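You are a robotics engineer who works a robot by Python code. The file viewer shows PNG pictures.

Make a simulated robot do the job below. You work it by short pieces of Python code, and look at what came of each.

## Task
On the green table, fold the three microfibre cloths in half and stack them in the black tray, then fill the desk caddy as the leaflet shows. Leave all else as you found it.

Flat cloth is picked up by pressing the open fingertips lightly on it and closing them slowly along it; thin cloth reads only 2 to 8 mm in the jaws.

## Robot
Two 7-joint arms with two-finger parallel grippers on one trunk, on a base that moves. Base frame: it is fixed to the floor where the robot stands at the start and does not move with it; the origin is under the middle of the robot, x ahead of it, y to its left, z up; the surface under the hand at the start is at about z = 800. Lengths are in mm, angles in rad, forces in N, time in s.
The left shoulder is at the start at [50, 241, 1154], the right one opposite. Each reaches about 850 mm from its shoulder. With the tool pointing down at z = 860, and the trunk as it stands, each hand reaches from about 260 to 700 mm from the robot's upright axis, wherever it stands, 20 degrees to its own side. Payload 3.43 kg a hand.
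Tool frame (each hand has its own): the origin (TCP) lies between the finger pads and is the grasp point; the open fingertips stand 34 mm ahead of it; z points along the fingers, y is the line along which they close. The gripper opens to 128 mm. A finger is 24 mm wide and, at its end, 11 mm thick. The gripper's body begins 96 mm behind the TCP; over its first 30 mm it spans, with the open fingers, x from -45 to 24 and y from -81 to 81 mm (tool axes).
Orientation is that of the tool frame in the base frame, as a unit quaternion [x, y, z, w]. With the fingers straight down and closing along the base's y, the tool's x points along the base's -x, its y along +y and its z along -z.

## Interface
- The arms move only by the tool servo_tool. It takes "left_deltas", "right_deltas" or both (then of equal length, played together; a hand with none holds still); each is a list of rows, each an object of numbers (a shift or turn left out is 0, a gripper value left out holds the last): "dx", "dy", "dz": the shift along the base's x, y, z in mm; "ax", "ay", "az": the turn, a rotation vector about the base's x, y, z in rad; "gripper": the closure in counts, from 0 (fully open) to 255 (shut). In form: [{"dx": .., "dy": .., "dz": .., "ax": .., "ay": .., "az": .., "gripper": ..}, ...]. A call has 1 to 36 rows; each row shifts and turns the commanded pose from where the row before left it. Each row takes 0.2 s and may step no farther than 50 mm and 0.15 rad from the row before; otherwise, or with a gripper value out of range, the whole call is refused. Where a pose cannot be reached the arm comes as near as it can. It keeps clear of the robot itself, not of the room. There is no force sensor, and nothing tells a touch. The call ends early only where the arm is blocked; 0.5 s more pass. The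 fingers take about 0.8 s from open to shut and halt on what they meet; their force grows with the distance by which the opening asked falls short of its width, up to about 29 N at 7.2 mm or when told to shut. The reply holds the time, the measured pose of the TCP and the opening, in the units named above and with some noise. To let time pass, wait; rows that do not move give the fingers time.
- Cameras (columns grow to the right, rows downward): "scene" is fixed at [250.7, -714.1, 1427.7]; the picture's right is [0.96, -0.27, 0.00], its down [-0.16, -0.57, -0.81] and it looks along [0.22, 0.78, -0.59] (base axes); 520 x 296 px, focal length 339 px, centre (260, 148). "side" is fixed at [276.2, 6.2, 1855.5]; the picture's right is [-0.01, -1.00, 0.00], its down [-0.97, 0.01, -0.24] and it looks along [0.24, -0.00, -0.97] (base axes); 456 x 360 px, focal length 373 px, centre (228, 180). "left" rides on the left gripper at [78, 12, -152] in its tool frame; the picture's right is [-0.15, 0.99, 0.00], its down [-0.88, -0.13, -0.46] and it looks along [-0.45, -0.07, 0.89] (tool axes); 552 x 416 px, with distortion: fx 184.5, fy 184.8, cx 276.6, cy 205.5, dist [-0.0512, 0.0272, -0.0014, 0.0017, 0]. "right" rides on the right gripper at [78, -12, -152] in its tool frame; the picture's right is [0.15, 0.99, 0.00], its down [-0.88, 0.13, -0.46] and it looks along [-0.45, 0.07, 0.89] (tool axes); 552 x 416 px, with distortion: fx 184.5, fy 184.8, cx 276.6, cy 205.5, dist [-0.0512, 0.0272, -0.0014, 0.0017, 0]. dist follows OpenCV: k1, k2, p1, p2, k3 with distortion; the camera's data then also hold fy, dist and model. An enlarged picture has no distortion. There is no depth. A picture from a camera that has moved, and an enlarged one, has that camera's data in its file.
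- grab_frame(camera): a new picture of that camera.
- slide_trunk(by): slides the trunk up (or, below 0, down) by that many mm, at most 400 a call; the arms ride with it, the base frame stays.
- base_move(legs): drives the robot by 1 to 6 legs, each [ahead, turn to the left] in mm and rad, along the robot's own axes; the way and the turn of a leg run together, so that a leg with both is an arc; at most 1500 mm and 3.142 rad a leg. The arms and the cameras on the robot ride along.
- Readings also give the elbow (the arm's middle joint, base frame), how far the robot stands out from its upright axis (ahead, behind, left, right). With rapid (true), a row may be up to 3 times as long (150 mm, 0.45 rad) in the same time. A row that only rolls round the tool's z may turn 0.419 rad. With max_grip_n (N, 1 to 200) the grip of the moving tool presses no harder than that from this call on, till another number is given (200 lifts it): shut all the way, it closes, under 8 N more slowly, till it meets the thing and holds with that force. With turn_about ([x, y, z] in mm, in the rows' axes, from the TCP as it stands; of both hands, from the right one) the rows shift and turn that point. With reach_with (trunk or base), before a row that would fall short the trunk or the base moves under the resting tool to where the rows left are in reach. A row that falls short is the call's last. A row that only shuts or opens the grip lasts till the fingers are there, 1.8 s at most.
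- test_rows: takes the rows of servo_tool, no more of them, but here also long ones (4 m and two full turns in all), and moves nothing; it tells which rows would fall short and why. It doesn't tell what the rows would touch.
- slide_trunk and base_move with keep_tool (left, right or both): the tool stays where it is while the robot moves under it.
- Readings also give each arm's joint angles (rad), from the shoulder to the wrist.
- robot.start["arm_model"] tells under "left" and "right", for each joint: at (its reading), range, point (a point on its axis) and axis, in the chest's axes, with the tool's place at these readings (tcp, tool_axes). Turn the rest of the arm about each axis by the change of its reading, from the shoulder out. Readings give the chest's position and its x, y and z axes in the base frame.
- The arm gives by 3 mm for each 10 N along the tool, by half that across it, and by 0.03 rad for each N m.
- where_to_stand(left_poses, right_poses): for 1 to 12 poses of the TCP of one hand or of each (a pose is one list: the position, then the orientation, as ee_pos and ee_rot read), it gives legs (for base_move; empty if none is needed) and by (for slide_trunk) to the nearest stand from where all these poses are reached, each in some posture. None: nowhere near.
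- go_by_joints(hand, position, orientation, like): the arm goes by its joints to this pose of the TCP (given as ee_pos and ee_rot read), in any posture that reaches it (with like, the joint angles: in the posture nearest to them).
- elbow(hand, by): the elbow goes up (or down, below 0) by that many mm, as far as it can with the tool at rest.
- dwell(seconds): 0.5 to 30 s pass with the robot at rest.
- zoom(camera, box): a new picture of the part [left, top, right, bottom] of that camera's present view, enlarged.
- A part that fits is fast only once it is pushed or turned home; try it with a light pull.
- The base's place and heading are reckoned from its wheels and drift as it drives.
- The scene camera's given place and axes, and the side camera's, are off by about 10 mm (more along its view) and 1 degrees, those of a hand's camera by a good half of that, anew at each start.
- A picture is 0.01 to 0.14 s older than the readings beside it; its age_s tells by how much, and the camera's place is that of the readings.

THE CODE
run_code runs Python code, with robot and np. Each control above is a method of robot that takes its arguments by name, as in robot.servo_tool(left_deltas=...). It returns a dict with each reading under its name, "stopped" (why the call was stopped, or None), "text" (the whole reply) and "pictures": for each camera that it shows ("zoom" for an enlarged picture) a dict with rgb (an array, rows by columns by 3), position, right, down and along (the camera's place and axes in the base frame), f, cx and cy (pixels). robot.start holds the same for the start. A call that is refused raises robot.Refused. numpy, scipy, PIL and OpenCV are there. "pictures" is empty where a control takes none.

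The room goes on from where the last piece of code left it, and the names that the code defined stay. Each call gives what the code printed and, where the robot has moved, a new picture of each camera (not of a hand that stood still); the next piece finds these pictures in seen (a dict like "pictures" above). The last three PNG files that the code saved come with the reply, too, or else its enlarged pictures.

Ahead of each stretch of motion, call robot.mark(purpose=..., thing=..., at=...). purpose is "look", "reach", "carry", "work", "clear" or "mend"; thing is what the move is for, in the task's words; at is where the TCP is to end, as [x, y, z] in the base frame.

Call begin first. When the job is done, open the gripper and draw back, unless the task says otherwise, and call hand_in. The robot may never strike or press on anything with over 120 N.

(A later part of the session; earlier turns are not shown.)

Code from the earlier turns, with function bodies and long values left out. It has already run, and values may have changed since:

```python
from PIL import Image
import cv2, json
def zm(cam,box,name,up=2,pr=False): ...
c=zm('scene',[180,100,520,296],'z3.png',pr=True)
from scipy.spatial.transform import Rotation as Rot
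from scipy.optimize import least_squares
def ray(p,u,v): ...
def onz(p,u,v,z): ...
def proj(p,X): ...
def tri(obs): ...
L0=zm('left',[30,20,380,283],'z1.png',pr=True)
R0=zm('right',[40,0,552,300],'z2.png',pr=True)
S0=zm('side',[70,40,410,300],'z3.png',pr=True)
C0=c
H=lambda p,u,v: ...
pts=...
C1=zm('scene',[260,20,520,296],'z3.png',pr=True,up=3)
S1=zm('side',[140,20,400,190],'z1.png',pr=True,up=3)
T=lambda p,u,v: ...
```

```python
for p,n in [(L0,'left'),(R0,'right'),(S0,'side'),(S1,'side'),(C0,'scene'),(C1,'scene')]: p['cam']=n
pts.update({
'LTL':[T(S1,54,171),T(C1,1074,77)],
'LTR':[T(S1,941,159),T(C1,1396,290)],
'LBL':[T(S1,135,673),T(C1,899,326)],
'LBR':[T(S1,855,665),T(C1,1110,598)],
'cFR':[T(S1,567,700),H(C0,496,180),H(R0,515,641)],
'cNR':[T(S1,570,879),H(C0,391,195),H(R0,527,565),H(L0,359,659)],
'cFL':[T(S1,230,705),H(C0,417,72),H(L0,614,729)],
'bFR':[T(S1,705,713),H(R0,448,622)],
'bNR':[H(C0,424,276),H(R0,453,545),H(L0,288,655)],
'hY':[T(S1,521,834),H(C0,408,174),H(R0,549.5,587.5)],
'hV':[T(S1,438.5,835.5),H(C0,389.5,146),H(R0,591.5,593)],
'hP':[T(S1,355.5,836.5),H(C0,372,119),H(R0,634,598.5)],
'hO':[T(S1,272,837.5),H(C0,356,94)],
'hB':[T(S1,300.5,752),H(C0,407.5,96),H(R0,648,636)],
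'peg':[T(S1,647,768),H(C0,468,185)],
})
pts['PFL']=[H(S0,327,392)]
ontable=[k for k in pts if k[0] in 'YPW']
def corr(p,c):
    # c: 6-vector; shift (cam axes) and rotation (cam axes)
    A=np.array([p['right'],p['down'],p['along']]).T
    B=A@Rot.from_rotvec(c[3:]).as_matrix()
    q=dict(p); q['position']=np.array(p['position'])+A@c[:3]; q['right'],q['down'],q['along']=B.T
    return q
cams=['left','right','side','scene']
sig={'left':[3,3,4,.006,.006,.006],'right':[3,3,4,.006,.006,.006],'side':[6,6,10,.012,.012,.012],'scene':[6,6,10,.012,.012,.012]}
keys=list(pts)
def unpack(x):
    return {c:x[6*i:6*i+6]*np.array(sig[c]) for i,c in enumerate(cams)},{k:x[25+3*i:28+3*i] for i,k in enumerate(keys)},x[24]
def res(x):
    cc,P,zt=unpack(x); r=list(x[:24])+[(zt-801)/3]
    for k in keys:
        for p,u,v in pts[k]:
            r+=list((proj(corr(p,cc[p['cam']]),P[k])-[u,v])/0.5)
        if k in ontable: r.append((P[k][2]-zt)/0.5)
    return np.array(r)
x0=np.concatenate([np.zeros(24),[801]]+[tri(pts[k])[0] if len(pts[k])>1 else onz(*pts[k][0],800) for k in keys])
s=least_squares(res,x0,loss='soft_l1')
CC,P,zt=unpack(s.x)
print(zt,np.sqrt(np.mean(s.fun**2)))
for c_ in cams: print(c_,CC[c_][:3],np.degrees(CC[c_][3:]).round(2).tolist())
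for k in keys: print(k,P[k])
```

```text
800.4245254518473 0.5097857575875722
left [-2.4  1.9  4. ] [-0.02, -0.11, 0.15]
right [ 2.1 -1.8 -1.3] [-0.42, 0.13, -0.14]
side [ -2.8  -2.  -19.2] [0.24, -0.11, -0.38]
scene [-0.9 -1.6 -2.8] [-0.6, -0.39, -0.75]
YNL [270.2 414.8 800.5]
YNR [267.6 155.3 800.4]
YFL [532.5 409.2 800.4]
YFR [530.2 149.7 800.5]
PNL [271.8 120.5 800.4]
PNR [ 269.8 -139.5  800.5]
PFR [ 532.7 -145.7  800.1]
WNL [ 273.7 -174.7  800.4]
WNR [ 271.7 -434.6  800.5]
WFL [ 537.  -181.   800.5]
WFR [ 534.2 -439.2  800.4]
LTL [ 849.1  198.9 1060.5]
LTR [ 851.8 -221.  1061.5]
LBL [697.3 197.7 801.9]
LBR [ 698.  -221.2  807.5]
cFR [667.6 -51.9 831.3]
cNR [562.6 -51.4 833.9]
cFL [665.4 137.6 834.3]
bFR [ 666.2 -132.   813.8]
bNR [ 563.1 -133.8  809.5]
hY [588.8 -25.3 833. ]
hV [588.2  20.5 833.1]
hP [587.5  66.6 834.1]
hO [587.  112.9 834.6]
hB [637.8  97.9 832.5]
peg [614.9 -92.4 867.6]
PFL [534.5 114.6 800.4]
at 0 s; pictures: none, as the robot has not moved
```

```python
def cz(p,cam=None):
    return corr(p,CC[cam or p['cam']])
s1=cz(S1);c0=cz(C0);c1=cz(C1);s0=cz(S0)
print('tray NL',tri([T(s1,926,864),H(c0,499,357)]))
print('tray FR',tri([T(s1,1226,352),H(c0,1036,474)]))
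print('tray NR',tri([T(s1,1276,861),H(c0,634,585)]))
for uv in [(920,850),(1000,869),(1200,867),(1281,850),(1228,360),(1200,349),(915,353),(897,560)]: print(uv,onz(*T(s1,*uv),828))
print('FL',onz(*H(c0,838,284),828))
print('table', onz(*H(s0,15,667),800),onz(*H(s0,860,658),800),onz(*H(s0,58,96),800),onz(*H(s0,817,89),800))
print('bottle',onz(*H(s0,174,162),800),'tapes',onz(*H(s0,88,190),820),onz(*H(s0,155,208),820))
print('eraser top',tri([T(s1,773,697),H(c0,552,244)]),tri([T(s1,883,737),H(c0,561,299)]))
AM=robot.start['arm_model']
def fk(side,q,chest=np.array([0,0,1153.8]),yaw=0,full=False):
    m=AM[side]; R=np.eye(3); t=np.zeros(3); Ps=[];As=[]
    for i in range(7):
        a=np.array(m['axis'][i],float);a/=np.linalg.norm(a); p=np.array(m['point'][i],float)
        Ps.append(R@p+t);As.append(R@a)
        Ri=Rot.from_rotvec(a*(q[i]-m['at'][i])).as_matrix()
        t=R@(p-Ri@p)+t; R=R@Ri
    Y=Rot.from_euler('z',yaw).as_matrix()
    pos=Y@(R@np.array(m['tcp'])+t)+chest; ax=Y@R@np.array(m['tool_axes']).T
    if full: return pos,ax,np.array(Ps)@Y.T+chest,np.array(As)@Y.T
    return pos,ax
for sd in ['left','right']:
    pos,ax,Ps,As=fk(sd,AM[sd]['at'],full=True)
    print(np.linalg.norm(np.diff(Ps,axis=0),axis=1),np.linalg.norm(Ps[3]-Ps[1]),np.linalg.norm(Ps[5]-Ps[3]))
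    q=list(AM[sd]['at'])
    for e in [0.035,0.2,0.3,0.5,0.8,1.2,2.0,2.5]:
        q[3]=e; Ps=fk(sd,q,full=True)[2]; print(e,round(np.linalg.norm(Ps[5]-Ps[1])),end='; ')
    print()
```

```text
tray NL (array([ 572.6, -249.7,  828.9]), [np.float64(1.44021043874841), np.float64(1.4402104387482775)])
tray FR (array([ 881.1, -444.1,  834.8]), [np.float64(0.748256288194361), np.float64(0.7482562881946555)])
tray NR (array([ 571.4, -442.8,  830.6]), [np.float64(0.3950981234402035), np.float64(0.3950981234402229)])
(920, 850) [ 579.5 -246.7  828. ]
(1000, 869) [ 568.2 -290.4  828. ]
(1200, 867) [ 568.6 -401.3  828. ]
(1281, 850) [ 578.1 -447.3  828. ]
(1228, 360) [ 880.6 -448.2  828. ]
(1200, 349) [ 887.9 -432.3  828. ]
(915, 353) [ 886.5 -263.   828. ]
(897, 560) [ 753.8 -244.4  828. ]
FL [ 885.  -248.3  828. ]
table [243.8 432.9 800. ] [ 246.9 -443.   800. ] [900.3 441.7 800. ] [ 903.3 -464.9  800. ]
bottle [813.4 298.7 800. ] tapes [769.1 389.7 820. ] [746.4 311.9 820. ]
eraser top (array([ 660.9, -164.9,  851.5]), [np.float64(0.5041165281904371), np.float64(0.5041165281902845)]) (array([ 637.1, -224.5,  851.1]), [np.float64(0.6758800700694998), np.float64(0.6758800700693269)])
[ 64.4  93.  217.9  98.1 204.   55. ] 310.6012717295278 300.63780534057923
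0.035 611; 0.2 611; 0.3 609; 0.5 601; 0.8 577; 1.2 526; 2.0 363; 2.5 230; 
[ 64.4  93.  217.9  98.  204.1  55. ] 310.6110912379016 300.6827231485041
0.035 611; 0.2 611; 0.3 609; 0.5 601; 0.8 577; 1.2 526; 2.0 363; 2.5 231;
at 0 s; pictures: none, as the robot has not moved
```

```python
a=zm('side',[300,190,456,360],'z1.png',pr=True)
b=zm('right',[0,0,200,150],'z2.png',pr=True)
c=zm('side',[0,0,456,360],'z3.png',pr=True,up=3)
```

```text
z1.png (360, 456, 3) {'position': array([ 276.2,    6.2, 1855.5]), 'right': array([-0., -1.,  0.]), 'down': array([-1. ,  0. , -0.2]), 'along': array([ 0.2, -0. , -1. ]), 'f': 789.3, 'cx': -26.8, 'cy': -21.2, 'age_s': 0.087}
z2.png (417, 552, 3) {'position': array([ 355.4,  -95.4, 1187.9]), 'right': array([-0.1,  1. ,  0. ]), 'down': array([0.9, 0.1, 0.5]), 'along': array([ 0.5,  0.1, -0.9]), 'f': 499.3, 'cx': 749.0, 'cy': 562.7, 'age_s': 0.03}
z3.png (360, 456, 3) {'position': array([ 276.2,    6.2, 1855.5]), 'right': array([-0., -1.,  0.]), 'down': array([-1. ,  0. , -0.2]), 'along': array([ 0.2, -0. , -1. ]), 'f': 372.7, 'cx': 228.0, 'cy': 180.0, 'age_s': 0.087}
at 0 s; pictures: z1.png, z2.png, z3.png
```

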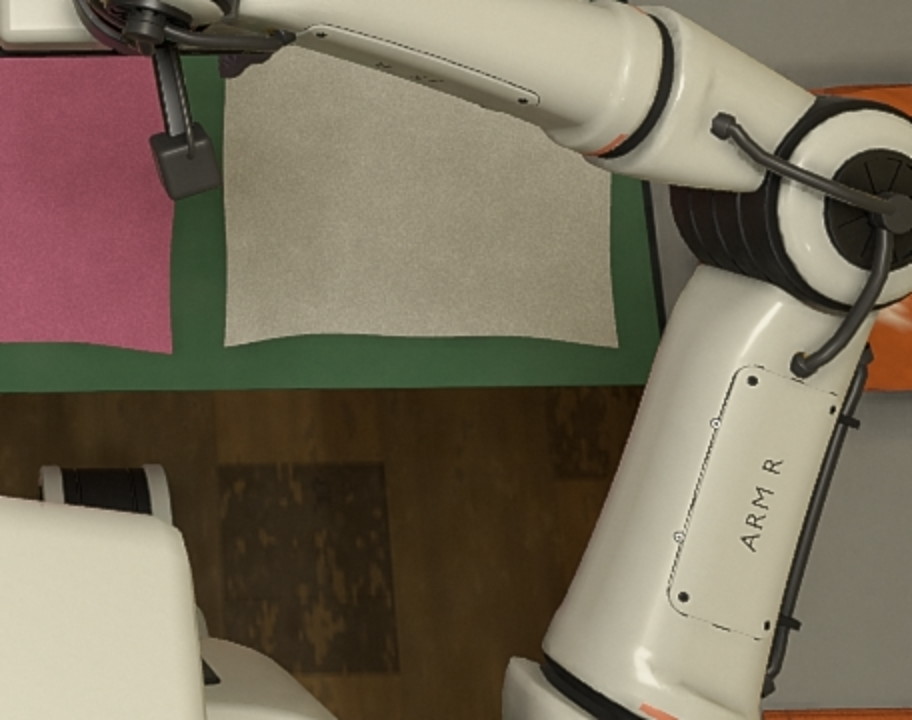

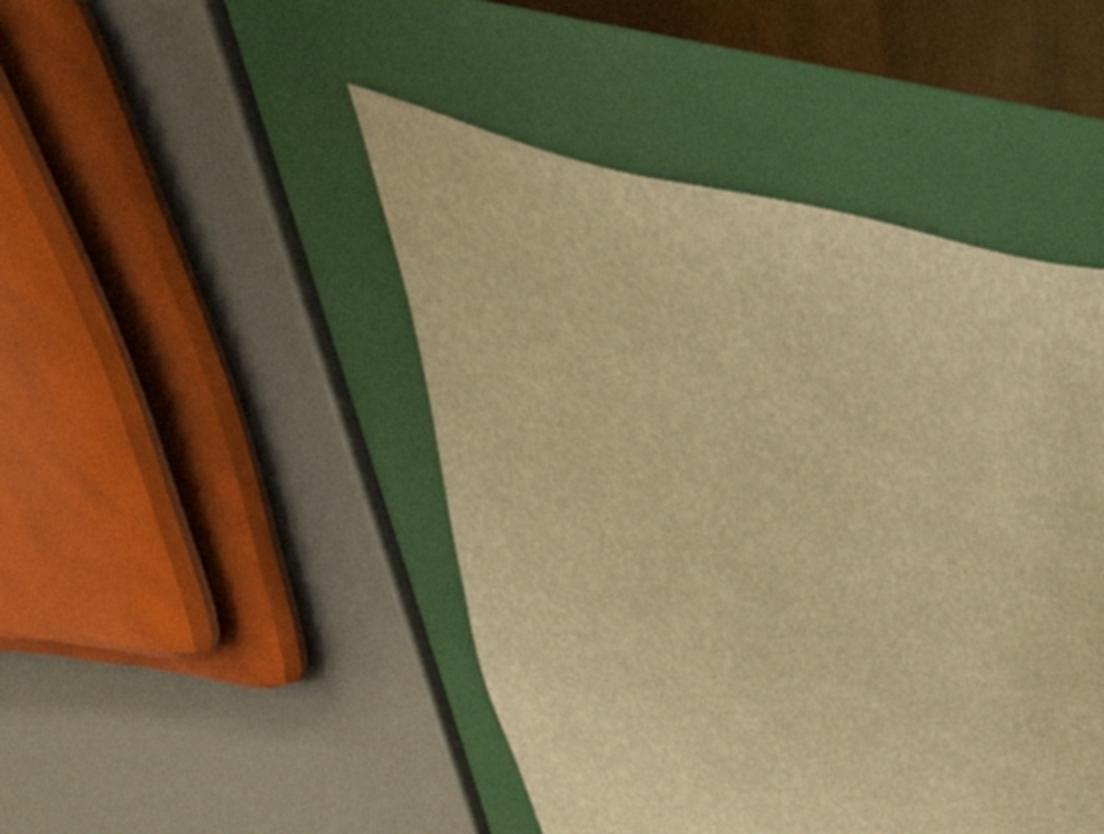

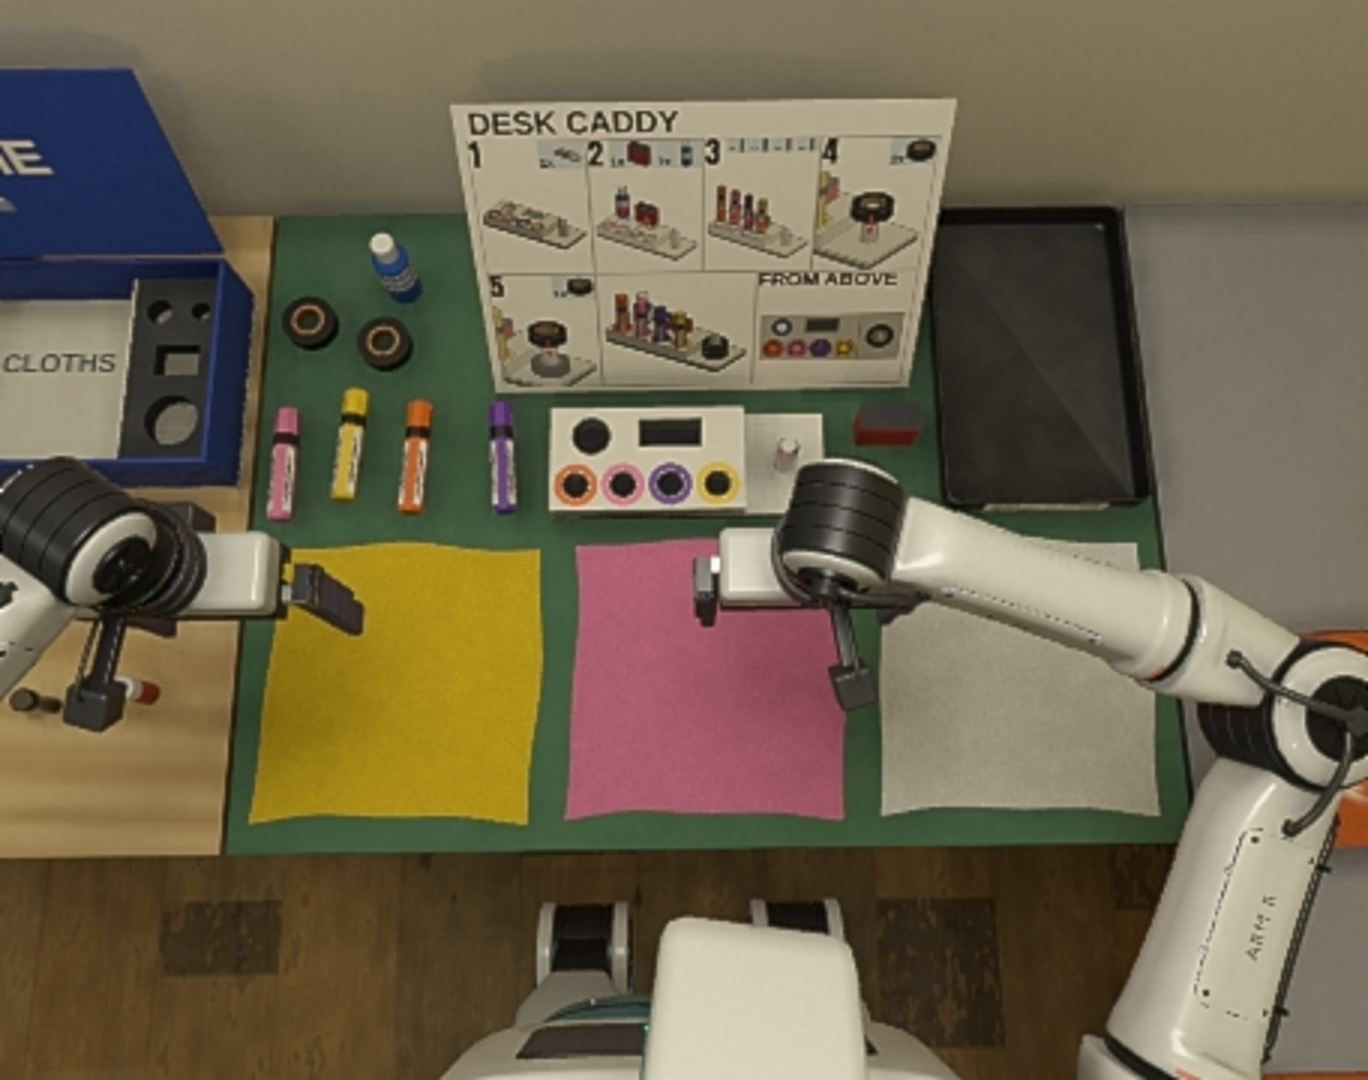

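```python
B1=zm('scene',[0,150,200,296],'z1.png',pr=True,up=3); B1['cam']='scene'
def ony(p,u,v,y):
    o,d=ray(p,u,v); return o+d*(y-o[1])/d[1]
r0=cz(R0)
for uv in [(3,70),(20,60),(18,0),(40,0),(62,76),(130,500)]: print(uv,onz(*H(r0,*uv),800))
print(onz(cz(robot.start['pictures']['right'],'right'),30,0,800),onz(cz(robot.start['pictures']['right'],'right'),45,20,800))
# knees
print(tri([H(r0,520,150),T(cz(c,'side'),797,912)]))
```

```text
z1.png (296, 520, 3) {'position': array([ 250.7, -714.1, 1427.7]), 'right': array([ 1. , -0.3,  0. ]), 'down': array([-0.2, -0.6, -0.8]), 'along': array([ 0.2,  0.8, -0.6]), 'f': 687.3, 'cx': 527.1, 'cy': -4.1, 'age_s': 0.08}
(3, 70) [ 250.7 -462.7  800. ]
(20, 60) [ 243.9 -449.4  800. ]
(18, 0) [ 215.4 -439.5  800. ]
(40, 0) [ 213.2 -425.6  800. ]
(62, 76) [ 247.7 -424.4  800. ]
(130, 500) [ 567.2 -469.4  800. ]
[ 276.1 -467.3  800. ] [ 292.1 -460.5  800. ]
(array([ 169.3, -118.5,  565. ]), [np.float64(2.7316510972867243), np.float64(2.731651097286691)])
at 0 s; pictures: z1.png
```

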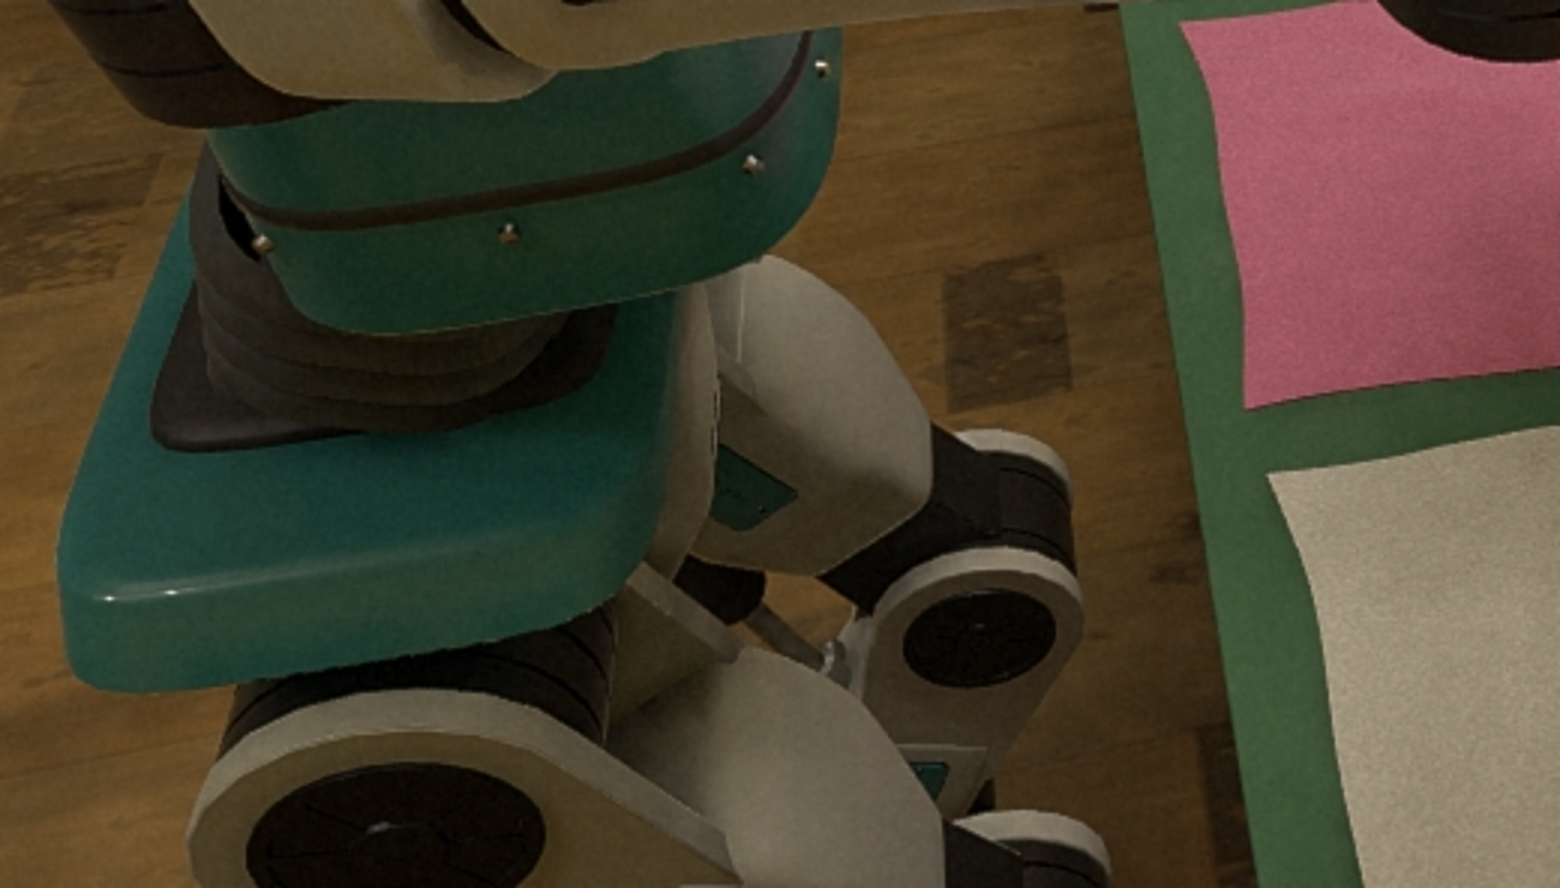

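```python
b1=cz(B1)
for n,uv,ys in [('hip disc',(395,835),(-170,-200,-230)),('pelvis FR',(650,570),(-110,-140)),('pelvis FL',(715,300),(110,140)),('pelvis RR',(70,590),(-110,-140)),('waist front',(842,60),(0,50)),('knee L inner disc',(980,638),(70,90)),('knee L front',(1083,610),(70,90)),('thigh R top',(750,650),(-90,-120))]:
    print(n,[ony(*T(b1,*uv),y) for y in ys])
def Rt(psi,lean=(0,0)):
    """tool pointing down, camera side (tool x) toward heading psi (deg)"""
    p=np.radians(psi); x=np.array([np.cos(p),np.sin(p),0]); z=np.array([0,0,-1.]); return np.array([x,np.cross(z,x),z]).T
def Rw(ax,deg): return Rot.from_euler(ax,deg,degrees=True).as_matrix()
def quat(R): return Rot.from_matrix(R).as_quat().tolist()
def pose(p,R): return [float(v) for v in p]+quat(R)
# lean back (fingers point +x): rotation about y by -theta ; side lean (fingers point +y): about x by +phi
def Rlay(psi,th,ph): return Rw('x',ph)@Rw('y',-th)@Rt(psi)
print(Rlay(180,30,20)[:,2])
def tcp(tip,R): return np.array(tip,float)-34*R[:,2]
RL=Rlay(180,25,0); RR=Rlay(0,35,30)
r=robot.where_to_stand(left_poses=[pose(tcp([630,-405,810],RL),RL),pose(tcp([630,-280,930],RL),RL)],right_poses=[pose(tcp([800,-405,810],RR),RR),pose(tcp([800,-280,930],RR),RR)])
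print(r['text'])
```

```text
hip disc [array([ -73.2, -170. ,  688.3]), array([ -55.4, -200. ,  729.1]), array([ -37.7, -230. ,  770. ])]
pelvis FR [array([  27.7, -110. ,  740.9]), array([  38.7, -140. ,  775.1])]
pelvis FL [array([ 25.1, 110. , 679.5]), array([ 16.9, 140. , 652.2])]
pelvis RR [array([-161.4, -110. ,  792.4]), array([-141.1, -140. ,  824. ])]
waist front [array([132. ,   0. , 898.4]), array([123.8,  50. , 861.2])]
knee L inner disc [array([111.9,  70. , 424. ]), array([108.4,  90. , 398.4])]
knee L front [array([170.6,  70. , 429.5]), array([168.6,  90. , 404. ])]
thigh R top [array([ 45.8, -90. , 654.1]), array([  55.6, -120. ,  691.3])]
[ 0.5  0.3 -0.8]
legs: None
by: None
at 0 s; pictures: scene, side
```

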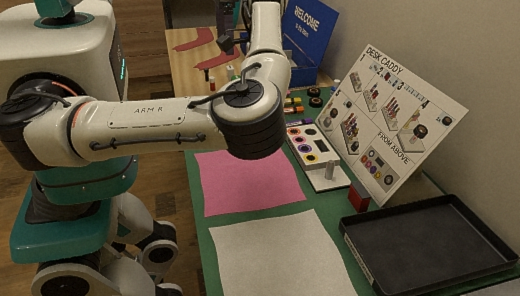

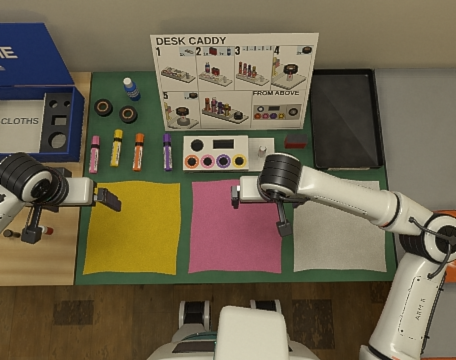

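```python
def ws(**k):
    r=robot.where_to_stand(**k); return r['legs'],r['by']
for th,ph in [(25,0),(35,-10),(40,0),(35,-25)]:
    RL=Rlay(180,th,ph)
    print('L',th,ph,ws(left_poses=[pose(tcp([630,-405,810],RL),RL),pose(tcp([630,-280,930],RL),RL)]))
for th,ph in [(35,30),(45,30),(45,0)]:
    RR=Rlay(0,th,ph)
    print('R',th,ph,ws(right_poses=[pose(tcp([800,-405,810],RR),RR),pose(tcp([800,-280,930],RR),RR)]))
for th in [0,20,35]:
    RL=Rlay(180,th,0)
    print('bottle',th,ws(left_poses=[pose([813,299,880],RL)]))
```

```text
L 25 0 ([[0.0, -1.571], [150.0, 0.0], [0.0, 0.524]], 0.0)
L 35 -10 ([[0.0, -1.571], [225.0, 0.0], [0.0, 1.047]], 0.0)
L 40 0 ([[0.0, -1.571], [225.0, 0.0], [0.0, 1.047]], 0.0)
L 35 -25 ([[0.0, -1.571], [150.0, 0.0], [0.0, 1.047]], 0.0)
R 35 30 ([[0.0, -1.107], [167.7, 0.0], [0.0, 1.368]], 0.0)
R 45 30 ([[0.0, -1.107], [167.7, 0.0], [0.0, 1.368]], 0.0)
R 45 0 ([[75.0, 0.0], [0.0, 0.262]], 0.0)
bottle 0 ([[0.0, -1.571], [-225.0, 0.0], [0.0, 0.524]], 0.0)
bottle 20 ([[0.0, -1.571], [-150.0, 0.0], [0.0, 0.524]], 0.0)
bottle 35 ([[0.0, 0.785], [106.1, 0.0], [0.0, -1.047]], 0.0)
at 0 s; pictures: scene, side
```

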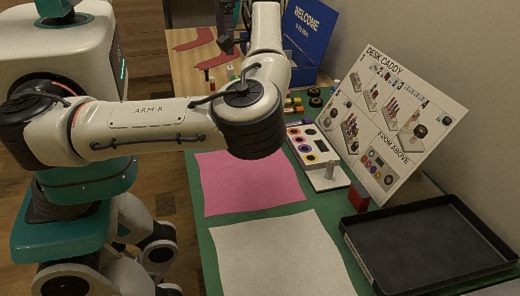

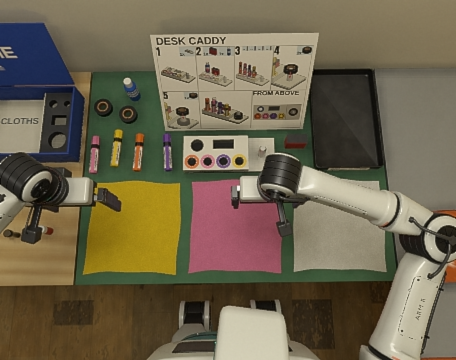

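```python
from scipy.spatial.transform import Slerp
ST=dict(robot.start)
def cur(side,r=None):
    r=r or ST
    return np.array(r[side+'_ee_pos'],float),Rot.from_quat(r[side+'_ee_rot']).as_matrix()
def rows_of(p0,R0_,seq):
    """seq: list of (p,R,grip or None) -> delta rows"""
    out=[];p,R=p0,R0_
    for q,Q,g in seq:
        d=np.array(q)-p; a=Rot.from_matrix(Q@R.T).as_rotvec()
        row=dict(dx=float(d[0]),dy=float(d[1]),dz=float(d[2]),ax=float(a[0]),ay=float(a[1]),az=float(a[2]))
        if g is not None: row['gripper']=float(g)
        out.append(row);p,R=np.array(q,float),Q
    return out
def to_robot(p,R,stand):
    Y=Rw('z',-stand[2]); return Y@(np.array(p)-[stand[0],stand[1],0]),Y@R
def Rtool(psi,th,ph,yaw=0): return Rw('z',yaw)@Rlay(psi,th,ph)
def mk(tip,R,g=None): return (tcp(tip,R),R,g)
def pair(c,yaw,thL,thR,phL=0,phR=0,half=84):
    u=Rw('z',yaw)@np.array([1.,0,0]); c=np.array(c,float)
    return mk(c-half*u,Rtool(180,thL,phL,yaw)),mk(c+half*u,Rtool(0,thR,phR,yaw))
def test(Ls,Rs):
    k={}
    if Ls: k['left_deltas']=rows_of(*cur('left'),Ls)
    if Rs: k['right_deltas']=rows_of(*cur('right'),Rs)
    r=robot.test_rows(**k); return r
stand=(90,-170,-12)
Ls=[mk([410,370,1000],Rtool(180,7,0,-30)),mk([405,368,960],Rtool(180,14,0,-60))]
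Rs=[mk([420,0,980],Rt(90)),mk([410,100,950],Rt(0))]
for c_,yaw,a in [([400,282,900],-90,(20,0)),([400,282,800],-90,(20,0)),([400,282,960],-90,(20,0)),([420,100,980],-80,(20,10))]:
    l,r_=pair(c_,yaw,*a);Ls.append(l);Rs.append(r_)
for c_,yaw,a in [([520,-230,980],-45,(20,20,0,10)),([600,-280,970],-20,(20,25,0,20)),([712,-270,960],0,(20,30,0,30)),([712,-280,905],0,(20,30,0,35)),([712,-395,815],0,(22,30,0,35))]:
    l,r_=pair(c_,yaw,*a)
    Ls.append((*to_robot(l[0],l[1],stand),None));Rs.append((*to_robot(r_[0],r_[1],stand),None))
r=test(Ls,Rs);print(r['text'])
```

```text
left hand would fall short: row 8, 9, 10, 11 (row 8: joint 1, 2 at its end (1 is at the shoulder); short by 70.0 mm and 0.279 rad; no clear posture reaches the last pose from here; it does with the base 100.0 mm ahead and 0.0 to the left; with reach_with the robot looks for a place from which the rows are in reach)
right hand would fall short: row 3, 4, 5, 6 (row 3: the arm would meet the robot's body; short by 36.0 mm and 0.524 rad; another posture of the arm reaches the last pose; with reach_with the robot looks for a place from which the rows are in reach)
at 0 s; pictures: scene, side
```

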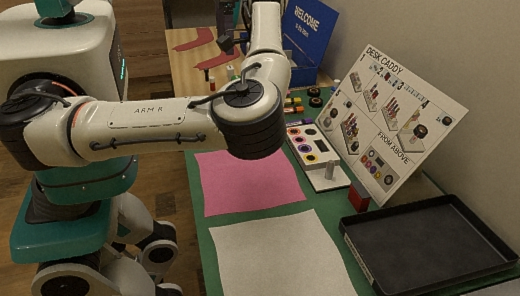

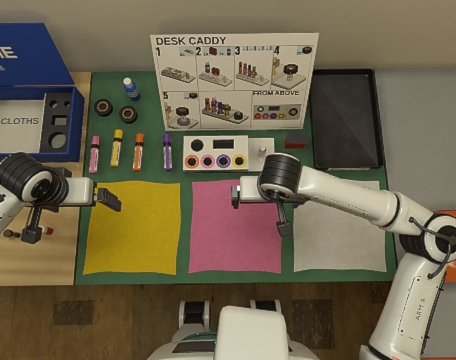

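```python
LIM={s:np.array(AM[s]['range']) for s in AM}
_A={s:np.array(AM[s]['axis'])/np.linalg.norm(AM[s]['axis'],axis=1)[:,None] for s in AM}
_P={s:np.array(AM[s]['point'],float) for s in AM}
_Q={s:np.array(AM[s]['at']) for s in AM}
_T={s:Rot.from_matrix(np.array(AM[s]['tool_axes']).T).as_matrix() for s in AM}
def rod(a,t):
    K=np.array([[0,-a[2],a[1]],[a[2],0,-a[0]],[-a[1],a[0],0]]);return np.eye(3)+np.sin(t)*K+(1-np.cos(t))*K@K
def fkc(s,q):
    R=np.eye(3);t=np.zeros(3);Ps=np.zeros((7,3));As=np.zeros((7,3))
    for i in range(7):
        Ps[i]=R@_P[s][i]+t;As[i]=R@_A[s][i]
        Ri=rod(_A[s][i],q[i]-_Q[s][i]);t=R@(_P[s][i]-Ri@_P[s][i])+t;R=R@Ri
    return R@np.array(AM[s]['tcp'])+t,R@_T[s],Ps,As
def ik(s,p,R,q0,it=60,mg=0.05,center=0.0):
    """p,R in chest frame"""
    q=np.array(q0,float);lo=LIM[s][:,0]+mg;hi=LIM[s][:,1]-mg
    for k in range(it):
        x,Q,Ps,As=fkc(s,q)
        e=np.concatenate([(p-x)/250,Rot.from_matrix(R@Q.T).as_rotvec()])
        if np.linalg.norm(e)<2e-4 and (center==0 or k>25):break
        J=np.vstack([np.cross(As,x-Ps).T/250,As.T])
        W=np.ones(7)
        for _ in range(3):
            Jw=J*W; Ji=Jw.T@np.linalg.inv(Jw@Jw.T+1e-3*np.eye(6)); dq=W*(Ji@e)
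            bad=((q<=lo+1e-6)&(dq<0))|((q>=hi-1e-6)&(dq>0))
            if not bad.any():break
            W[bad]=0
        if center and k<25:
            g=np.exp(-(q-lo)/0.25)-np.exp(-(hi-q)/0.25)
            n=np.linalg.svd(J)[2][-1]; dq=dq+center*n*(n@g)
        m=np.abs(dq).max()
        if m>0.4:dq*=0.4/m
        q=np.clip(q+dq,lo,hi)
    x,Q,Ps,As=fkc(s,q)
    return q,np.linalg.norm(p-x)+250*np.linalg.norm(Rot.from_matrix(R@Q.T).as_rotvec()),Ps
def ikw(s,p,R,stand,q0,cz_=1153.8,**k):
    pr,Rr=to_robot(p,R,stand);q,e,Ps=ik(s,pr-[0,0,cz_],Rr,q0,**k)
    return q,e,(Ps+[0,0,cz_])@Rw('z',stand[2]).T+[stand[0],stand[1],0]
qLn=_Q['left'].copy();qLn[0]+=np.pi;qLn[1]=np.pi-qLn[1];qLn[2]-=np.pi
print(fkc('left',qLn)[0],qLn.round(2).tolist())
qL0=np.array([1.6,0.1,-1.4,0.8,1.6,-1.3,0.8]);qR0=np.array([1.6,0.2,-1.4,0.6,-1.4,1.0,0])
print(fkc('left',qL0)[:2])
def minlean(s,tip,psi,ph,stand,q0):
    for th in range(0,75,3):
        R=Rlay(psi,th,ph);q,e,Ps=ikw(s,tcp(tip,R),R,stand,q0,mg=0.08)
        if e<1 and q[3]>0.3:return th,q
    return None,None
for stand in [(90,-170,-5),(90,-170,-12),(90,-170,-20),(90,-170,-28),(110,-190,-12),(110,-190,-20),(120,-200,-15)]:
    print(stand,'L',[minlean('left',[628,-398,812],180,ph,stand,qL0)[0] for ph in (-20,-10,0,10,20)],'R',[minlean('right',[790,-398,815],0,ph,stand,qR0)[0] for ph in (15,25,35)])
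```

```text
[422.  319.6 -73.1] [2.62, 0.89, -2.44, 1.79, 2.15, -1.51, 0.6]
(array([ 655.1,   -5.9, -160.2]), array([[-1. , -0.1,  0.2],
       [-0.1,  0.9, -0.4],
       [-0.2, -0.4, -0.9]]))
(90, -170, -5) L [3, 21, None, None, None] R [18, 18, 21]
(90, -170, -12) L [0, 0, 18, None, None] R [24, 24, 27]
(90, -170, -20) L [0, 0, 0, 15, 54] R [33, 33, 36]
(90, -170, -28) L [0, 0, 0, 0, 15] R [42, 45, 48]
(110, -190, -12) L [0, 0, 6, 42, None] R [18, 21, 21]
(110, -190, -20) L [0, 0, 0, 3, 27] R [27, 27, 30]
(120, -200, -15) L [0, 0, 0, 9, 54] R [18, 21, 24]
at 0 s; pictures: none, as the robot has not moved
```

```python
def topview(p,x0,x1,y0,y1,z,res=1.0):
    """rectified view: rows from x1 down to x0, columns from y1 to y0"""
    xs=np.arange(x1,x0,-res);ys=np.arange(y1,y0,-res)
    X,Y=np.meshgrid(xs,ys,indexing='ij');D=np.stack([X,Y,np.full_like(X,z,dtype=float)],-1)-p['position']
    w=D@p['along'];x=D@p['right']/w;y=D@p['down']/w
    if p.get('dist') is not None:
        k1,k2,p1,p2,k3=p['dist']; r2=x*x+y*y; s=1+k1*r2+k2*r2*r2+k3*r2**3
        x,y=x*s+2*p1*x*y+p2*(r2+2*x*x), y*s+p1*(r2+2*y*y)+2*p2*x*y
    u=p['cx']+p['f']*x-0.5;v=p['cy']+p.get('fy',p['f'])*y-0.5
    u[w<=0]=-10
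    return cv2.remap(p['rgb'],u.astype('f4'),v.astype('f4'),cv2.INTER_CUBIC),xs,ys
l0=cz(L0)
for nm,p,y0,y1,ysamp,f in [('Y',l0,130,440,range(165,410,24),lambda h:(h[...,0]>15)&(h[...,0]<32)&(h[...,1]>170)),('P',r0,-160,135,range(-130,115,24),lambda h:((h[...,0]>160)|(h[...,0]<4))&(h[...,1]>70)),('W',r0,-450,-165,range(-425,-180,24),lambda h:(h[...,1]<80)&(h[...,2]>110))]:
    im,xs,ys=topview(p,250,556,y0,y1,801)
    m=f(cv2.cvtColor(im,cv2.COLOR_RGB2HSV))
    o=[]
    for y in ysamp:
        j=np.argmin(abs(ys-y));i=np.where(m[:,j])[0];o.append((y,int(xs[i[-1]]),int(xs[i[0]]),(xs[i[-1]]+xs[i[0]])/2))
    print(nm,[(a,b,c,float(d)) for a,b,c,d in o])
np.set_printoptions(precision=2)
qL=np.array([1.2,0.6,-1.2,1.3,1.6,-1.3,-1.0]);qR=np.array([1.6,0.0,-1.4,1.2,-1.4,1.6,2.3])
s1_=(0,0,17);s2_=(105,-185,-20)
for st,c_,yaw,a in [(s1_,[403,282,880],-90,(15,5)),(s1_,[403,282,800],-90,(15,5)),(s1_,[403,282,980],-90,(15,5)),(s2_,[530,-250,980],-90,(15,10)),(s2_,[600,-270,970],-45,(15,20,0,10)),(s2_,[710,-270,960],0,(15,30,0,30)),(s2_,[710,-280,905],0,(15,32,5,35)),(s2_,[710,-395,815],0,(18,32,10,35))]:
    l,r_=pair(c_,yaw,*a)
    qL,e1,PL=ikw('left',l[0],l[1],st,qL,center=0.1);qR,e2,PR=ikw('right',r_[0],r_[1],st,qR,center=0.1)
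    print(c_,qL,round(e1),qR,round(e2),PL[3].round(),PR[3].round())
```

```text
Y [(165, 269, 528, 398.5), (189, 272, 529, 400.5), (213, 276, 530, 403.0), (237, 276, 533, 404.5), (261, 276, 537, 406.5), (285, 276, 538, 407.0), (309, 277, 537, 407.0), (333, 278, 535, 406.5), (357, 278, 533, 405.5), (381, 276, 532, 404.0), (405, 272, 531, 401.5)]
P [(-130, 272, 531, 401.5), (-106, 275, 531, 403.0), (-82, 278, 532, 405.0), (-58, 279, 535, 407.0), (-34, 279, 539, 409.0), (-10, 279, 541, 410.0), (14, 279, 539, 409.0), (38, 281, 537, 409.0), (62, 281, 535, 408.0), (86, 279, 495, 387.0), (110, 274, 510, 392.0)]
W [(-425, 274, 535, 404.5), (-401, 277, 534, 405.5), (-377, 280, 536, 408.0), (-353, 281, 539, 410.0), (-329, 280, 542, 411.0), (-305, 280, 543, 411.5), (-281, 281, 542, 411.5), (-257, 282, 536, 409.0), (-233, 282, 510, 396.0), (-209, 280, 494, 387.0), (-185, 276, 538, 407.0)]
[403, 282, 880] [ 1.39  0.87 -1.34  1.54  1.69 -1.56 -1.21] 0 [ 2.08 -0.3  -2.31  1.23 -0.7   1.14  2.95] 0 [ 116.  521. 1119.] [ 338.  -39. 1284.]
[403, 282, 800] [ 1.29  0.85 -1.44  1.49  1.64 -1.39 -1.27] 0 [ 1.92 -0.35 -2.42  1.18 -0.74  1.01  2.95] 4 [ 115.  517. 1094.] [ 346.  -22. 1237.]
[403, 282, 980] [ 1.7   0.85 -1.49  1.5   1.89 -1.66 -1.18] 0 [ 2.22 -0.24 -2.19  1.17 -0.65  1.35  2.91] 0 [ 120.  520. 1184.] [ 324.  -58. 1325.]
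[530, -250, 980] [ 1.81  1.   -1.54  2.13  1.83 -1.44 -0.08] 0 [ 2.16 -0.02 -2.02  1.41 -1.01  1.42  2.44] 0 [ 488.  199. 1198.] [ 325. -495. 1317.]
[600, -270, 970] [ 1.9   0.77 -1.66  2.15  1.63 -1.41  0.94] 0 [ 1.95 -0.02 -1.89  1.27 -1.48  1.26  1.74] 0 [ 514.  139. 1228.] [ 350. -503. 1264.]
[710, -270, 960] [ 1.9   0.41 -1.78  1.66  1.6  -1.47  1.58] 0 [ 1.58 -0.1  -1.56  0.65 -1.3   0.9   0.45] 0 [ 532.   29. 1244.] [ 375. -485. 1158.]
[710, -280, 905] [ 1.82  0.3  -1.86  1.57  1.55 -1.45  1.6 ] 0 [ 1.45 -0.02 -1.54  0.72 -1.32  0.76  0.41] 0 [ 536.   -8. 1222.] [ 367. -508. 1116.]
[710, -395, 815] [ 1.53 -0.19 -1.85  0.92  1.37 -1.47  1.49] 0 [ 1.28 -0.02 -1.37  0.32 -1.15  0.85 -0.17] 0 [ 490. -152. 1137.] [ 359. -505. 1070.]
at 0 s; pictures: none, as the robot has not moved
```

```python
for nm,p,y0,y1,f in [('Y',l0,130,430,lambda h:(h[...,0]>15)&(h[...,0]<32)&(h[...,1]>190)),('Ys',s0,130,430,lambda h:(h[...,0]>15)&(h[...,0]<32)&(h[...,1]>190)),('P',r0,-160,135,lambda h:((h[...,0]>160)|(h[...,0]<4))&(h[...,1]>70)),('W',r0,-445,-160,lambda h:(h[...,1]<80)&(h[...,2]>110))]:
    im,xs,ys=topview(p,250,556,y0,y1,801)
    m=f(cv2.cvtColor(im,cv2.COLOR_RGB2HSV))
    o=[]
    for x in range(285,530,30):
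        i=np.argmin(abs(xs-x));j=np.where(m[i])[0];o.append((x,int(ys[j[-1]]),int(ys[j[0]]),float(ys[j[-1]]+ys[j[0]])/2))
    print(nm,o)
CMD={s:cur(s) for s in ('left','right')}
def upd(r,sync=False):
    global ST
    ST=r
    if sync:
        for s in CMD: CMD[s]=cur(s,r)
    return r
def show(r=None):
    r=r or ST
    print('t',r['time_s'],'stopped',r['stopped'],'base',r['robot x, y, heading'],'chest',r['chest position'])
    for s in ('left','right'):
        p,R=cur(s,r);print(' ',s,'tcp',p,'tip',p+34*R[:,2],'err',p-CMD[s][0],'rot err',np.degrees(Rot.from_matrix(R@CMD[s][1].T).as_rotvec()),'w',r[s+'_width'],'q',np.array(r[s+'_joint angles']),'elb',r[s+'_elbow'])
def G(w): return 255*(1-w/128.)
from scipy.interpolate import PchipInterpolator
def plan(ways,v=35.,w=0.13,ease=True,n=None):
    """ways: {side:[(p,R,g),...]} equal lengths; smooth curve through the way points -> {side:[(p,R,g)]}"""
    K=len(next(iter(ways.values())));W={s:[(CMD[s][0],CMD[s][1],None)]+list(ways[s]) for s in ways}
    dt=[max(max(np.linalg.norm(np.array(W[s][i+1][0])-W[s][i][0])/v,np.linalg.norm(Rot.from_matrix(W[s][i+1][1]@W[s][i][1].T).as_rotvec())/w,0.3) for s in W) for i in range(K)]
    t=np.concatenate([[0],np.cumsum(dt)])
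    N=n or int(np.ceil(t[-1]+(2 if ease else 0)))
    while True:
        sp=np.ones(N)
        if ease and N>=4: sp[0]=0.4;sp[1]=0.8;sp[-2]=0.7;sp[-1]=0.3
        tt=np.cumsum(sp)/sp.sum()*t[-1];tt[-1]=t[-1]
        out={};ok=True
        for s in W:
            P_=PchipInterpolator(t,np.array([q[0] for q in W[s]],float))(tt) if K>1 else np.array(W[s][0][0])+np.outer(tt/t[-1],np.array(W[s][1][0])-W[s][0][0])
            Rs_=Slerp(t,Rot.from_matrix(np.array([q[1] for q in W[s]])))(tt).as_matrix()
            gs=[W[s][min(K,int(np.searchsorted(t,x-1e-9)))][2] for x in tt]
            out[s]=list(zip(P_,Rs_,gs))
            for row in rows_of(*CMD[s],out[s]):
                if np.linalg.norm([row['dx'],row['dy'],row['dz']])>49 or np.linalg.norm([row['ax'],row['ay'],row['az']])>0.148: ok=False
        if ok: return out
        N+=1
def run(seq,**k):
    N=len(next(iter(seq.values())))
    for i in range(0,N,36):
        a={s+'_deltas':rows_of(*CMD[s],seq[s][i:i+36]) for s in seq}
        r=robot.servo_tool(**a,**k);upd(r)
        for s in seq: CMD[s]=(np.array(seq[s][min(N,i+36)-1][0]),seq[s][min(N,i+36)-1][1])
        if r['stopped'] or 'short' in r['text']:
            print('!!',r['text']);return r
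    return r
def tst(ways):
    r=robot.test_rows(**{s+'_deltas':rows_of(*CMD[s],ways[s]) for s in ways});t=r['text'];print(t[:t.rfind('at ')].strip());return r
def pairx(cx,cy,z,thL,thR,phL=0,phR=0,half=84,g=None):
    l,r=pair([cx,cy,z],0,thL,thR,phL,phR,half);return (l[0],l[1],g),(r[0],r[1],g)
qL=np.array([1.2,0.6,-1.2,1.9,1.6,-1.3,0.5]);qR=np.array([1.6,0.0,-1.4,1.2,-1.4,1.6,1.3])
for st in [(0,0,15),(0,0,20),(0,0,25)]:
  for z in (900,800,990):
    l,r_=pairx(404,282,z,10,15)
    qL,e1,PL=ikw('left',l[0],l[1],st,qL,center=0.1);qR,e2,PR=ikw('right',r_[0],r_[1],st,qR,center=0.1)
    print(st,z,qL,round(e1),qR,round(e2),PL[3].round(),PR[3].round())
```

```text
Y [(285, 157, 412, 284.5), (315, 157, 409, 283.0), (345, 154, 409, 281.5), (375, 150, 409, 279.5), (405, 147, 408, 277.5), (435, 147, 405, 276.0), (465, 150, 403, 276.5), (495, 168, 404, 286.0), (525, 164, 407, 285.5)]
Ys [(285, 158, 411, 284.5), (315, 158, 408, 283.0), (345, 155, 408, 281.5), (375, 151, 408, 279.5), (405, 149, 406, 277.5), (435, 149, 403, 276.0), (465, 150, 428, 289.0), (495, 153, 333, 243.0), (525, 152, 397, 274.5)]
P [(285, -138, 118, -10.0), (315, -139, 116, -11.5), (345, -141, 116, -12.5), (375, -145, 115, -15.0), (405, -148, 114, -17.0), (435, -148, 111, -18.5), (465, -146, 109, -18.5), (495, -144, 109, -17.5), (525, -144, 73, -35.5)]
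W [(285, -433, -176, -304.5), (315, -434, -178, -306.0), (345, -436, -180, -308.0), (375, -440, -179, -309.5), (405, -443, -181, -312.0), (435, -444, -183, -313.5), (465, -441, -184, -312.5), (495, -439, -183, -311.0), (525, -439, -180, -309.5)]
(0, 0, 15) 900 [ 1.48  0.97 -1.42  2.29  1.43 -1.57  1.04] 0 [ 1.52 -0.35 -1.43  0.76 -1.97  1.59  1.43] 41 [ 107.  531. 1139.] [ 353.  -25. 1141.]
(0, 0, 15) 800 [ 1.31  0.96 -1.61  2.24  1.14 -1.38  1.06] 0 [ 1.28 -0.35 -1.41  0.72 -2.21  1.49  1.42] 53 [ 105.  528. 1102.] [ 342.  -28. 1075.]
(0, 0, 15) 990 [ 1.84  0.95 -1.48  2.22  1.73 -1.62  1.02] 0 [ 1.88 -0.35 -1.77  0.74 -1.4   1.51  1.41] 45 [ 106.  527. 1207.] [ 341.  -29. 1237.]
(0, 0, 20) 900 [ 1.7   0.85 -1.67  2.2   1.49 -1.43  1.02] 0 [ 1.7  -0.28 -1.79  0.87 -1.57  1.44  1.5 ] 0 [  96.  524. 1180.] [ 368.  -13. 1188.]
(0, 0, 20) 800 [ 1.48  0.82 -1.79  2.16  1.21 -1.28  1.06] 0 [ 1.47 -0.3  -1.79  0.8  -1.77  1.34  1.51] 0 [ 102.  521. 1130.] [ 363.   -8. 1120.]
(0, 0, 20) 990 [ 1.93  0.83 -1.61  2.14  1.75 -1.53  0.97] 0 [ 1.83 -0.29 -1.66  0.79 -1.54  1.59  1.42] 0 [  88.  518. 1232.] [ 357.  -11. 1227.]
(0, 0, 25) 900 [ 1.77  0.72 -1.74  2.12  1.53 -1.36  0.98] 0 [ 1.7  -0.12 -1.76  1.03 -1.62  1.47  1.59] 0 [  84.  513. 1198.] [ 397.  -17. 1189.]
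(0, 0, 25) 800 [ 1.54  0.69 -1.84  2.08  1.25 -1.23  1.02] 0 [ 1.49 -0.15 -1.8   0.97 -1.78  1.35  1.61] 0 [  94.  511. 1141.] [ 394.  -11. 1126.]
(0, 0, 25) 990 [ 1.95  0.71 -1.65  2.06  1.77 -1.48  0.91] 0 [ 1.85 -0.14 -1.69  0.96 -1.52  1.59  1.52] 0 [  74.  507. 1244.] [ 386.  -17. 1235.]
at 0 s; pictures: none, as the robot has not moved
```

```python
RL=Rlay(180,10,0);RR=Rlay(0,15,0)
pL=tcp([320,283,900],RL)
robot.mark(purpose='reach',thing='yellow microfibre cloth',at=tcp([320,283,800],RL).tolist())
r=upd(robot.base_move(legs=[[0,0.40]]),True);show()
b=ST['robot x, y, heading'];st=(b[0],b[1],np.degrees(b[2]))
q,e,_=ikw('left',pL,RL,st,[1.74,0.77,-1.7,2.15,1.5,-1.4,1.0],center=0.1);print(q,e)
r=upd(robot.go_by_joints(hand='left',position=pL.tolist(),orientation=quat(RL),like=q.tolist()),True);show();print(r['text'])
```

```text
t 1.9 stopped None base [1.3, 0.7, 0.407] chest [-0.1, 0.2, 1153.7]
  left tcp [ 262.1  460.  1080.5] tip [ 262.1  460.  1046.5] err [0. 0. 0.] rot err [0. 0. 0.] w 128.0 q [-0.52  2.25  0.7   1.79  2.15 -1.51  0.6 ] elb [-36.0, 501.0, 1324.0]
  right tcp [ 430.4   93.1 1035.8] tip [ 430.4   93.1 1001.8] err [0. 0. 0.] rot err [0. 0. 0.] w 128.0 q [ 1.73  0.45 -1.4   1.71 -1.39  1.79 -1.85] elb [448.0, -199.0, 1202.0]
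[ 1.75  0.76 -1.72  2.15  1.51 -1.38  0.99] 5.0815394156337495e-08
t 6.5 stopped None base [1.3, 0.7, 0.407] chest [-0.0, 0.0, 1155.1]
  left tcp [313.6 282.8 933.4] tip [319.56 282.75 899.93] err [0. 0. 0.] rot err [0. 0. 0.] w 128.0 q [ 1.69  0.77 -1.66  2.15  1.49 -1.42  0.99] elb [87.0, 519.0, 1181.0]
  right tcp [ 430.4   93.2 1035.6] tip [ 430.33   93.19 1001.6 ] err [0. 0. 0.] rot err [0. 0. 0.] w 128.0 q [ 1.73  0.45 -1.4   1.71 -1.39  1.79 -1.85] elb [448.0, -199.0, 1203.0]
time_s: 6.5
left_ee_pos: [313.6, 282.8, 933.4]
left_ee_rot: [-0.003, 0.996, -0.001, 0.088]
left_width: 128.0
left_joint angles: [1.686, 0.771, -1.662, 2.155, 1.487, -1.417, 0.993]
left_elbow: [87.0, 519.0, 1181.0]
right_ee_pos: [430.4, 93.2, 1035.6]
right_ee_rot: [-0.201, 0.98, 0.0, -0.001]
right_width: 128.0
right_joint angles: [1.726, 0.454, -1.395, 1.714, -1.393, 1.791, -1.848]
right_elbow: [448.0, -199.0, 1203.0]
trunk travel left (down, up): [-325.0, 76.0]
robot x, y, heading: [1.3, 0.7, 0.407]
stands out: [480.0, 280.0, 500.0, 420.0]
chest position: [-0.0, 0.0, 1155.1]
chest axes: [[0.9189, 0.3945, 0.0], [-0.3945, 0.9189, 0.0], [0.0, 0.0, 1.0]]
at 6 s; pictures: scene, right, left, side
```

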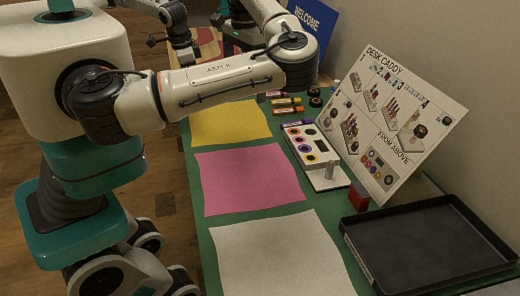

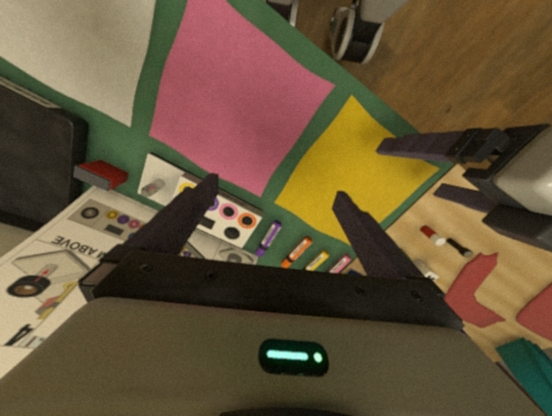

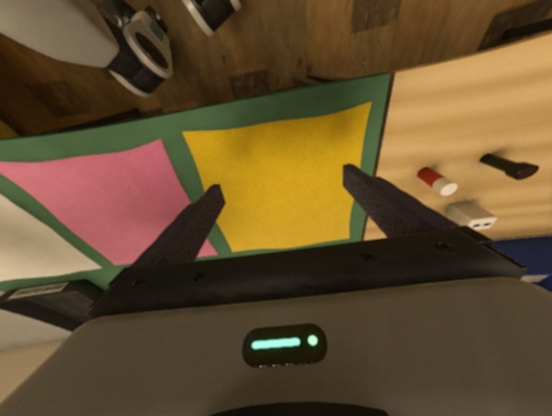

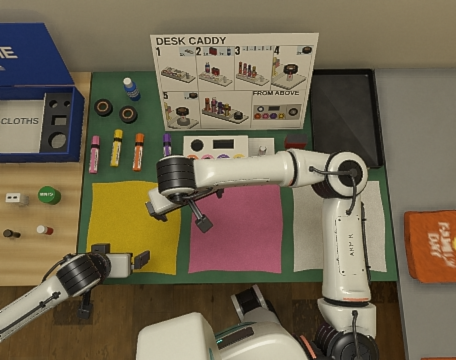

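```python
def stand_now():
    c=ST['chest position'];ax=ST['chest axes'][0];return (c[0],c[1],np.degrees(np.arctan2(ax[1],ax[0])))
def equiv(w,fut):
    p,R=to_robot(w[0],w[1],fut);s=stand_now();Y=Rw('z',s[2]);return (Y@p+[s[0],s[1],0],Y@R,w[2])
fut=(105,-185,-20)
Ls=[mk([320,283,890],RL),mk([320,283,870],RL),mk([320,283,850],RL),mk([320,283,803],RL),mk([320,283,990],RL)]
Rs=[mk([460,140,970],Rlay(135,5,0)),mk([490,220,920],Rlay(60,10,0)),mk([487,276,850],RR),mk([487,276,803],RR),mk([487,276,990],RR)]
for a in [(600,-250,985,12,22,0,15),(710,-265,960,14,30,3,30),(710,-275,905,15,32,5,35),(710,-335,850,15,32,8,35),(710,-398,812,15,32,10,35)]:
    l,r_=pairx(*a);Ls.append(equiv(l,fut));Rs.append(equiv(r_,fut))
r=tst({'left':Ls,'right':Rs})
```

```text
every row is in reac
at 6 s; pictures: scene, side
```

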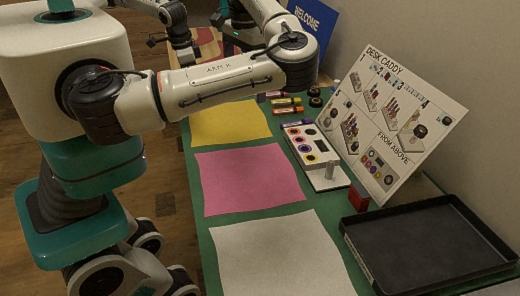

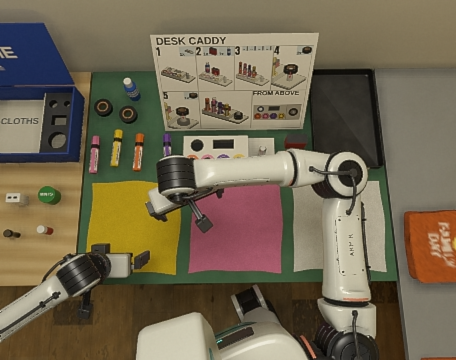

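```python
def tst(ways):
    r=robot.test_rows(**{s+'_deltas':rows_of(*CMD[s],ways[s]) for s in ways});print(r['text'].split('\nat ')[0]);return r
def zq(cam,box):
    p=robot.zoom(camera=cam,box=box)['pictures']['zoom'];p['cam']=cam;return p
def sv(p,name,up=2):
    im=Image.fromarray(p['rgb'] if isinstance(p,dict) else p);im.resize((int(im.width*up),int(im.height*up)),Image.BICUBIC).save(name)
R1=zq('right',[100,60,400,286]);L1=zq('left',[140,70,400,266]);C2=zq('scene',[170,70,350,200]);S2=zq('side',[70,160,300,290])
g=G(56)
Ls=[mk([320,283,885],RL,g),mk([320,283,865],RL,g),mk([320,283,840],RL,g),mk([320,283,815],RL,g)]
Rs=[mk([462,145,965],Rlay(135,5,0),g),mk([490,225,905],Rlay(60,10,0),g),mk([487,274,845],Rlay(3,15,0),g),mk([487,276,816],RR,g)]
robot.mark(purpose='reach',thing='yellow microfibre cloth',at=tcp([487,276,802],RR).tolist())
r=run(plan({'left':Ls,'right':Rs}));show()
a=zm('scene',[180,80,300,160],'z1.png');b=zm('left',[150,110,410,306],'z2.png');c=zm('right',[150,110,410,306],'z3.png')
```

```text
t 12.8 stopped None base [1.3, 0.7, 0.407] chest [0.0, 0.1, 1153.3]
  left tcp [314.3 282.9 848.1] tip [320.26 282.82 814.63] err [ 0.2  -0.1  -0.38] rot err [-0.09 -0.1  -0.24] w 56.0 q [ 1.55  0.75 -1.8   2.12  1.27 -1.27  1.02] elb [94.0, 517.0, 1143.0]
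  right tcp [478.2 276.  849.2] tip [486.97 276.05 816.35] err [-0.    0.    0.36] rot err [ 0.14  0.05 -0.21] w 56.0 q [ 1.51 -0.16 -1.76  0.98 -1.79  1.39  1.6 ] elb [391.0, -19.0, 1130.0]
at 13 s; pictures: scene, right, left, side, z1.png, z2.png, z3.png
```

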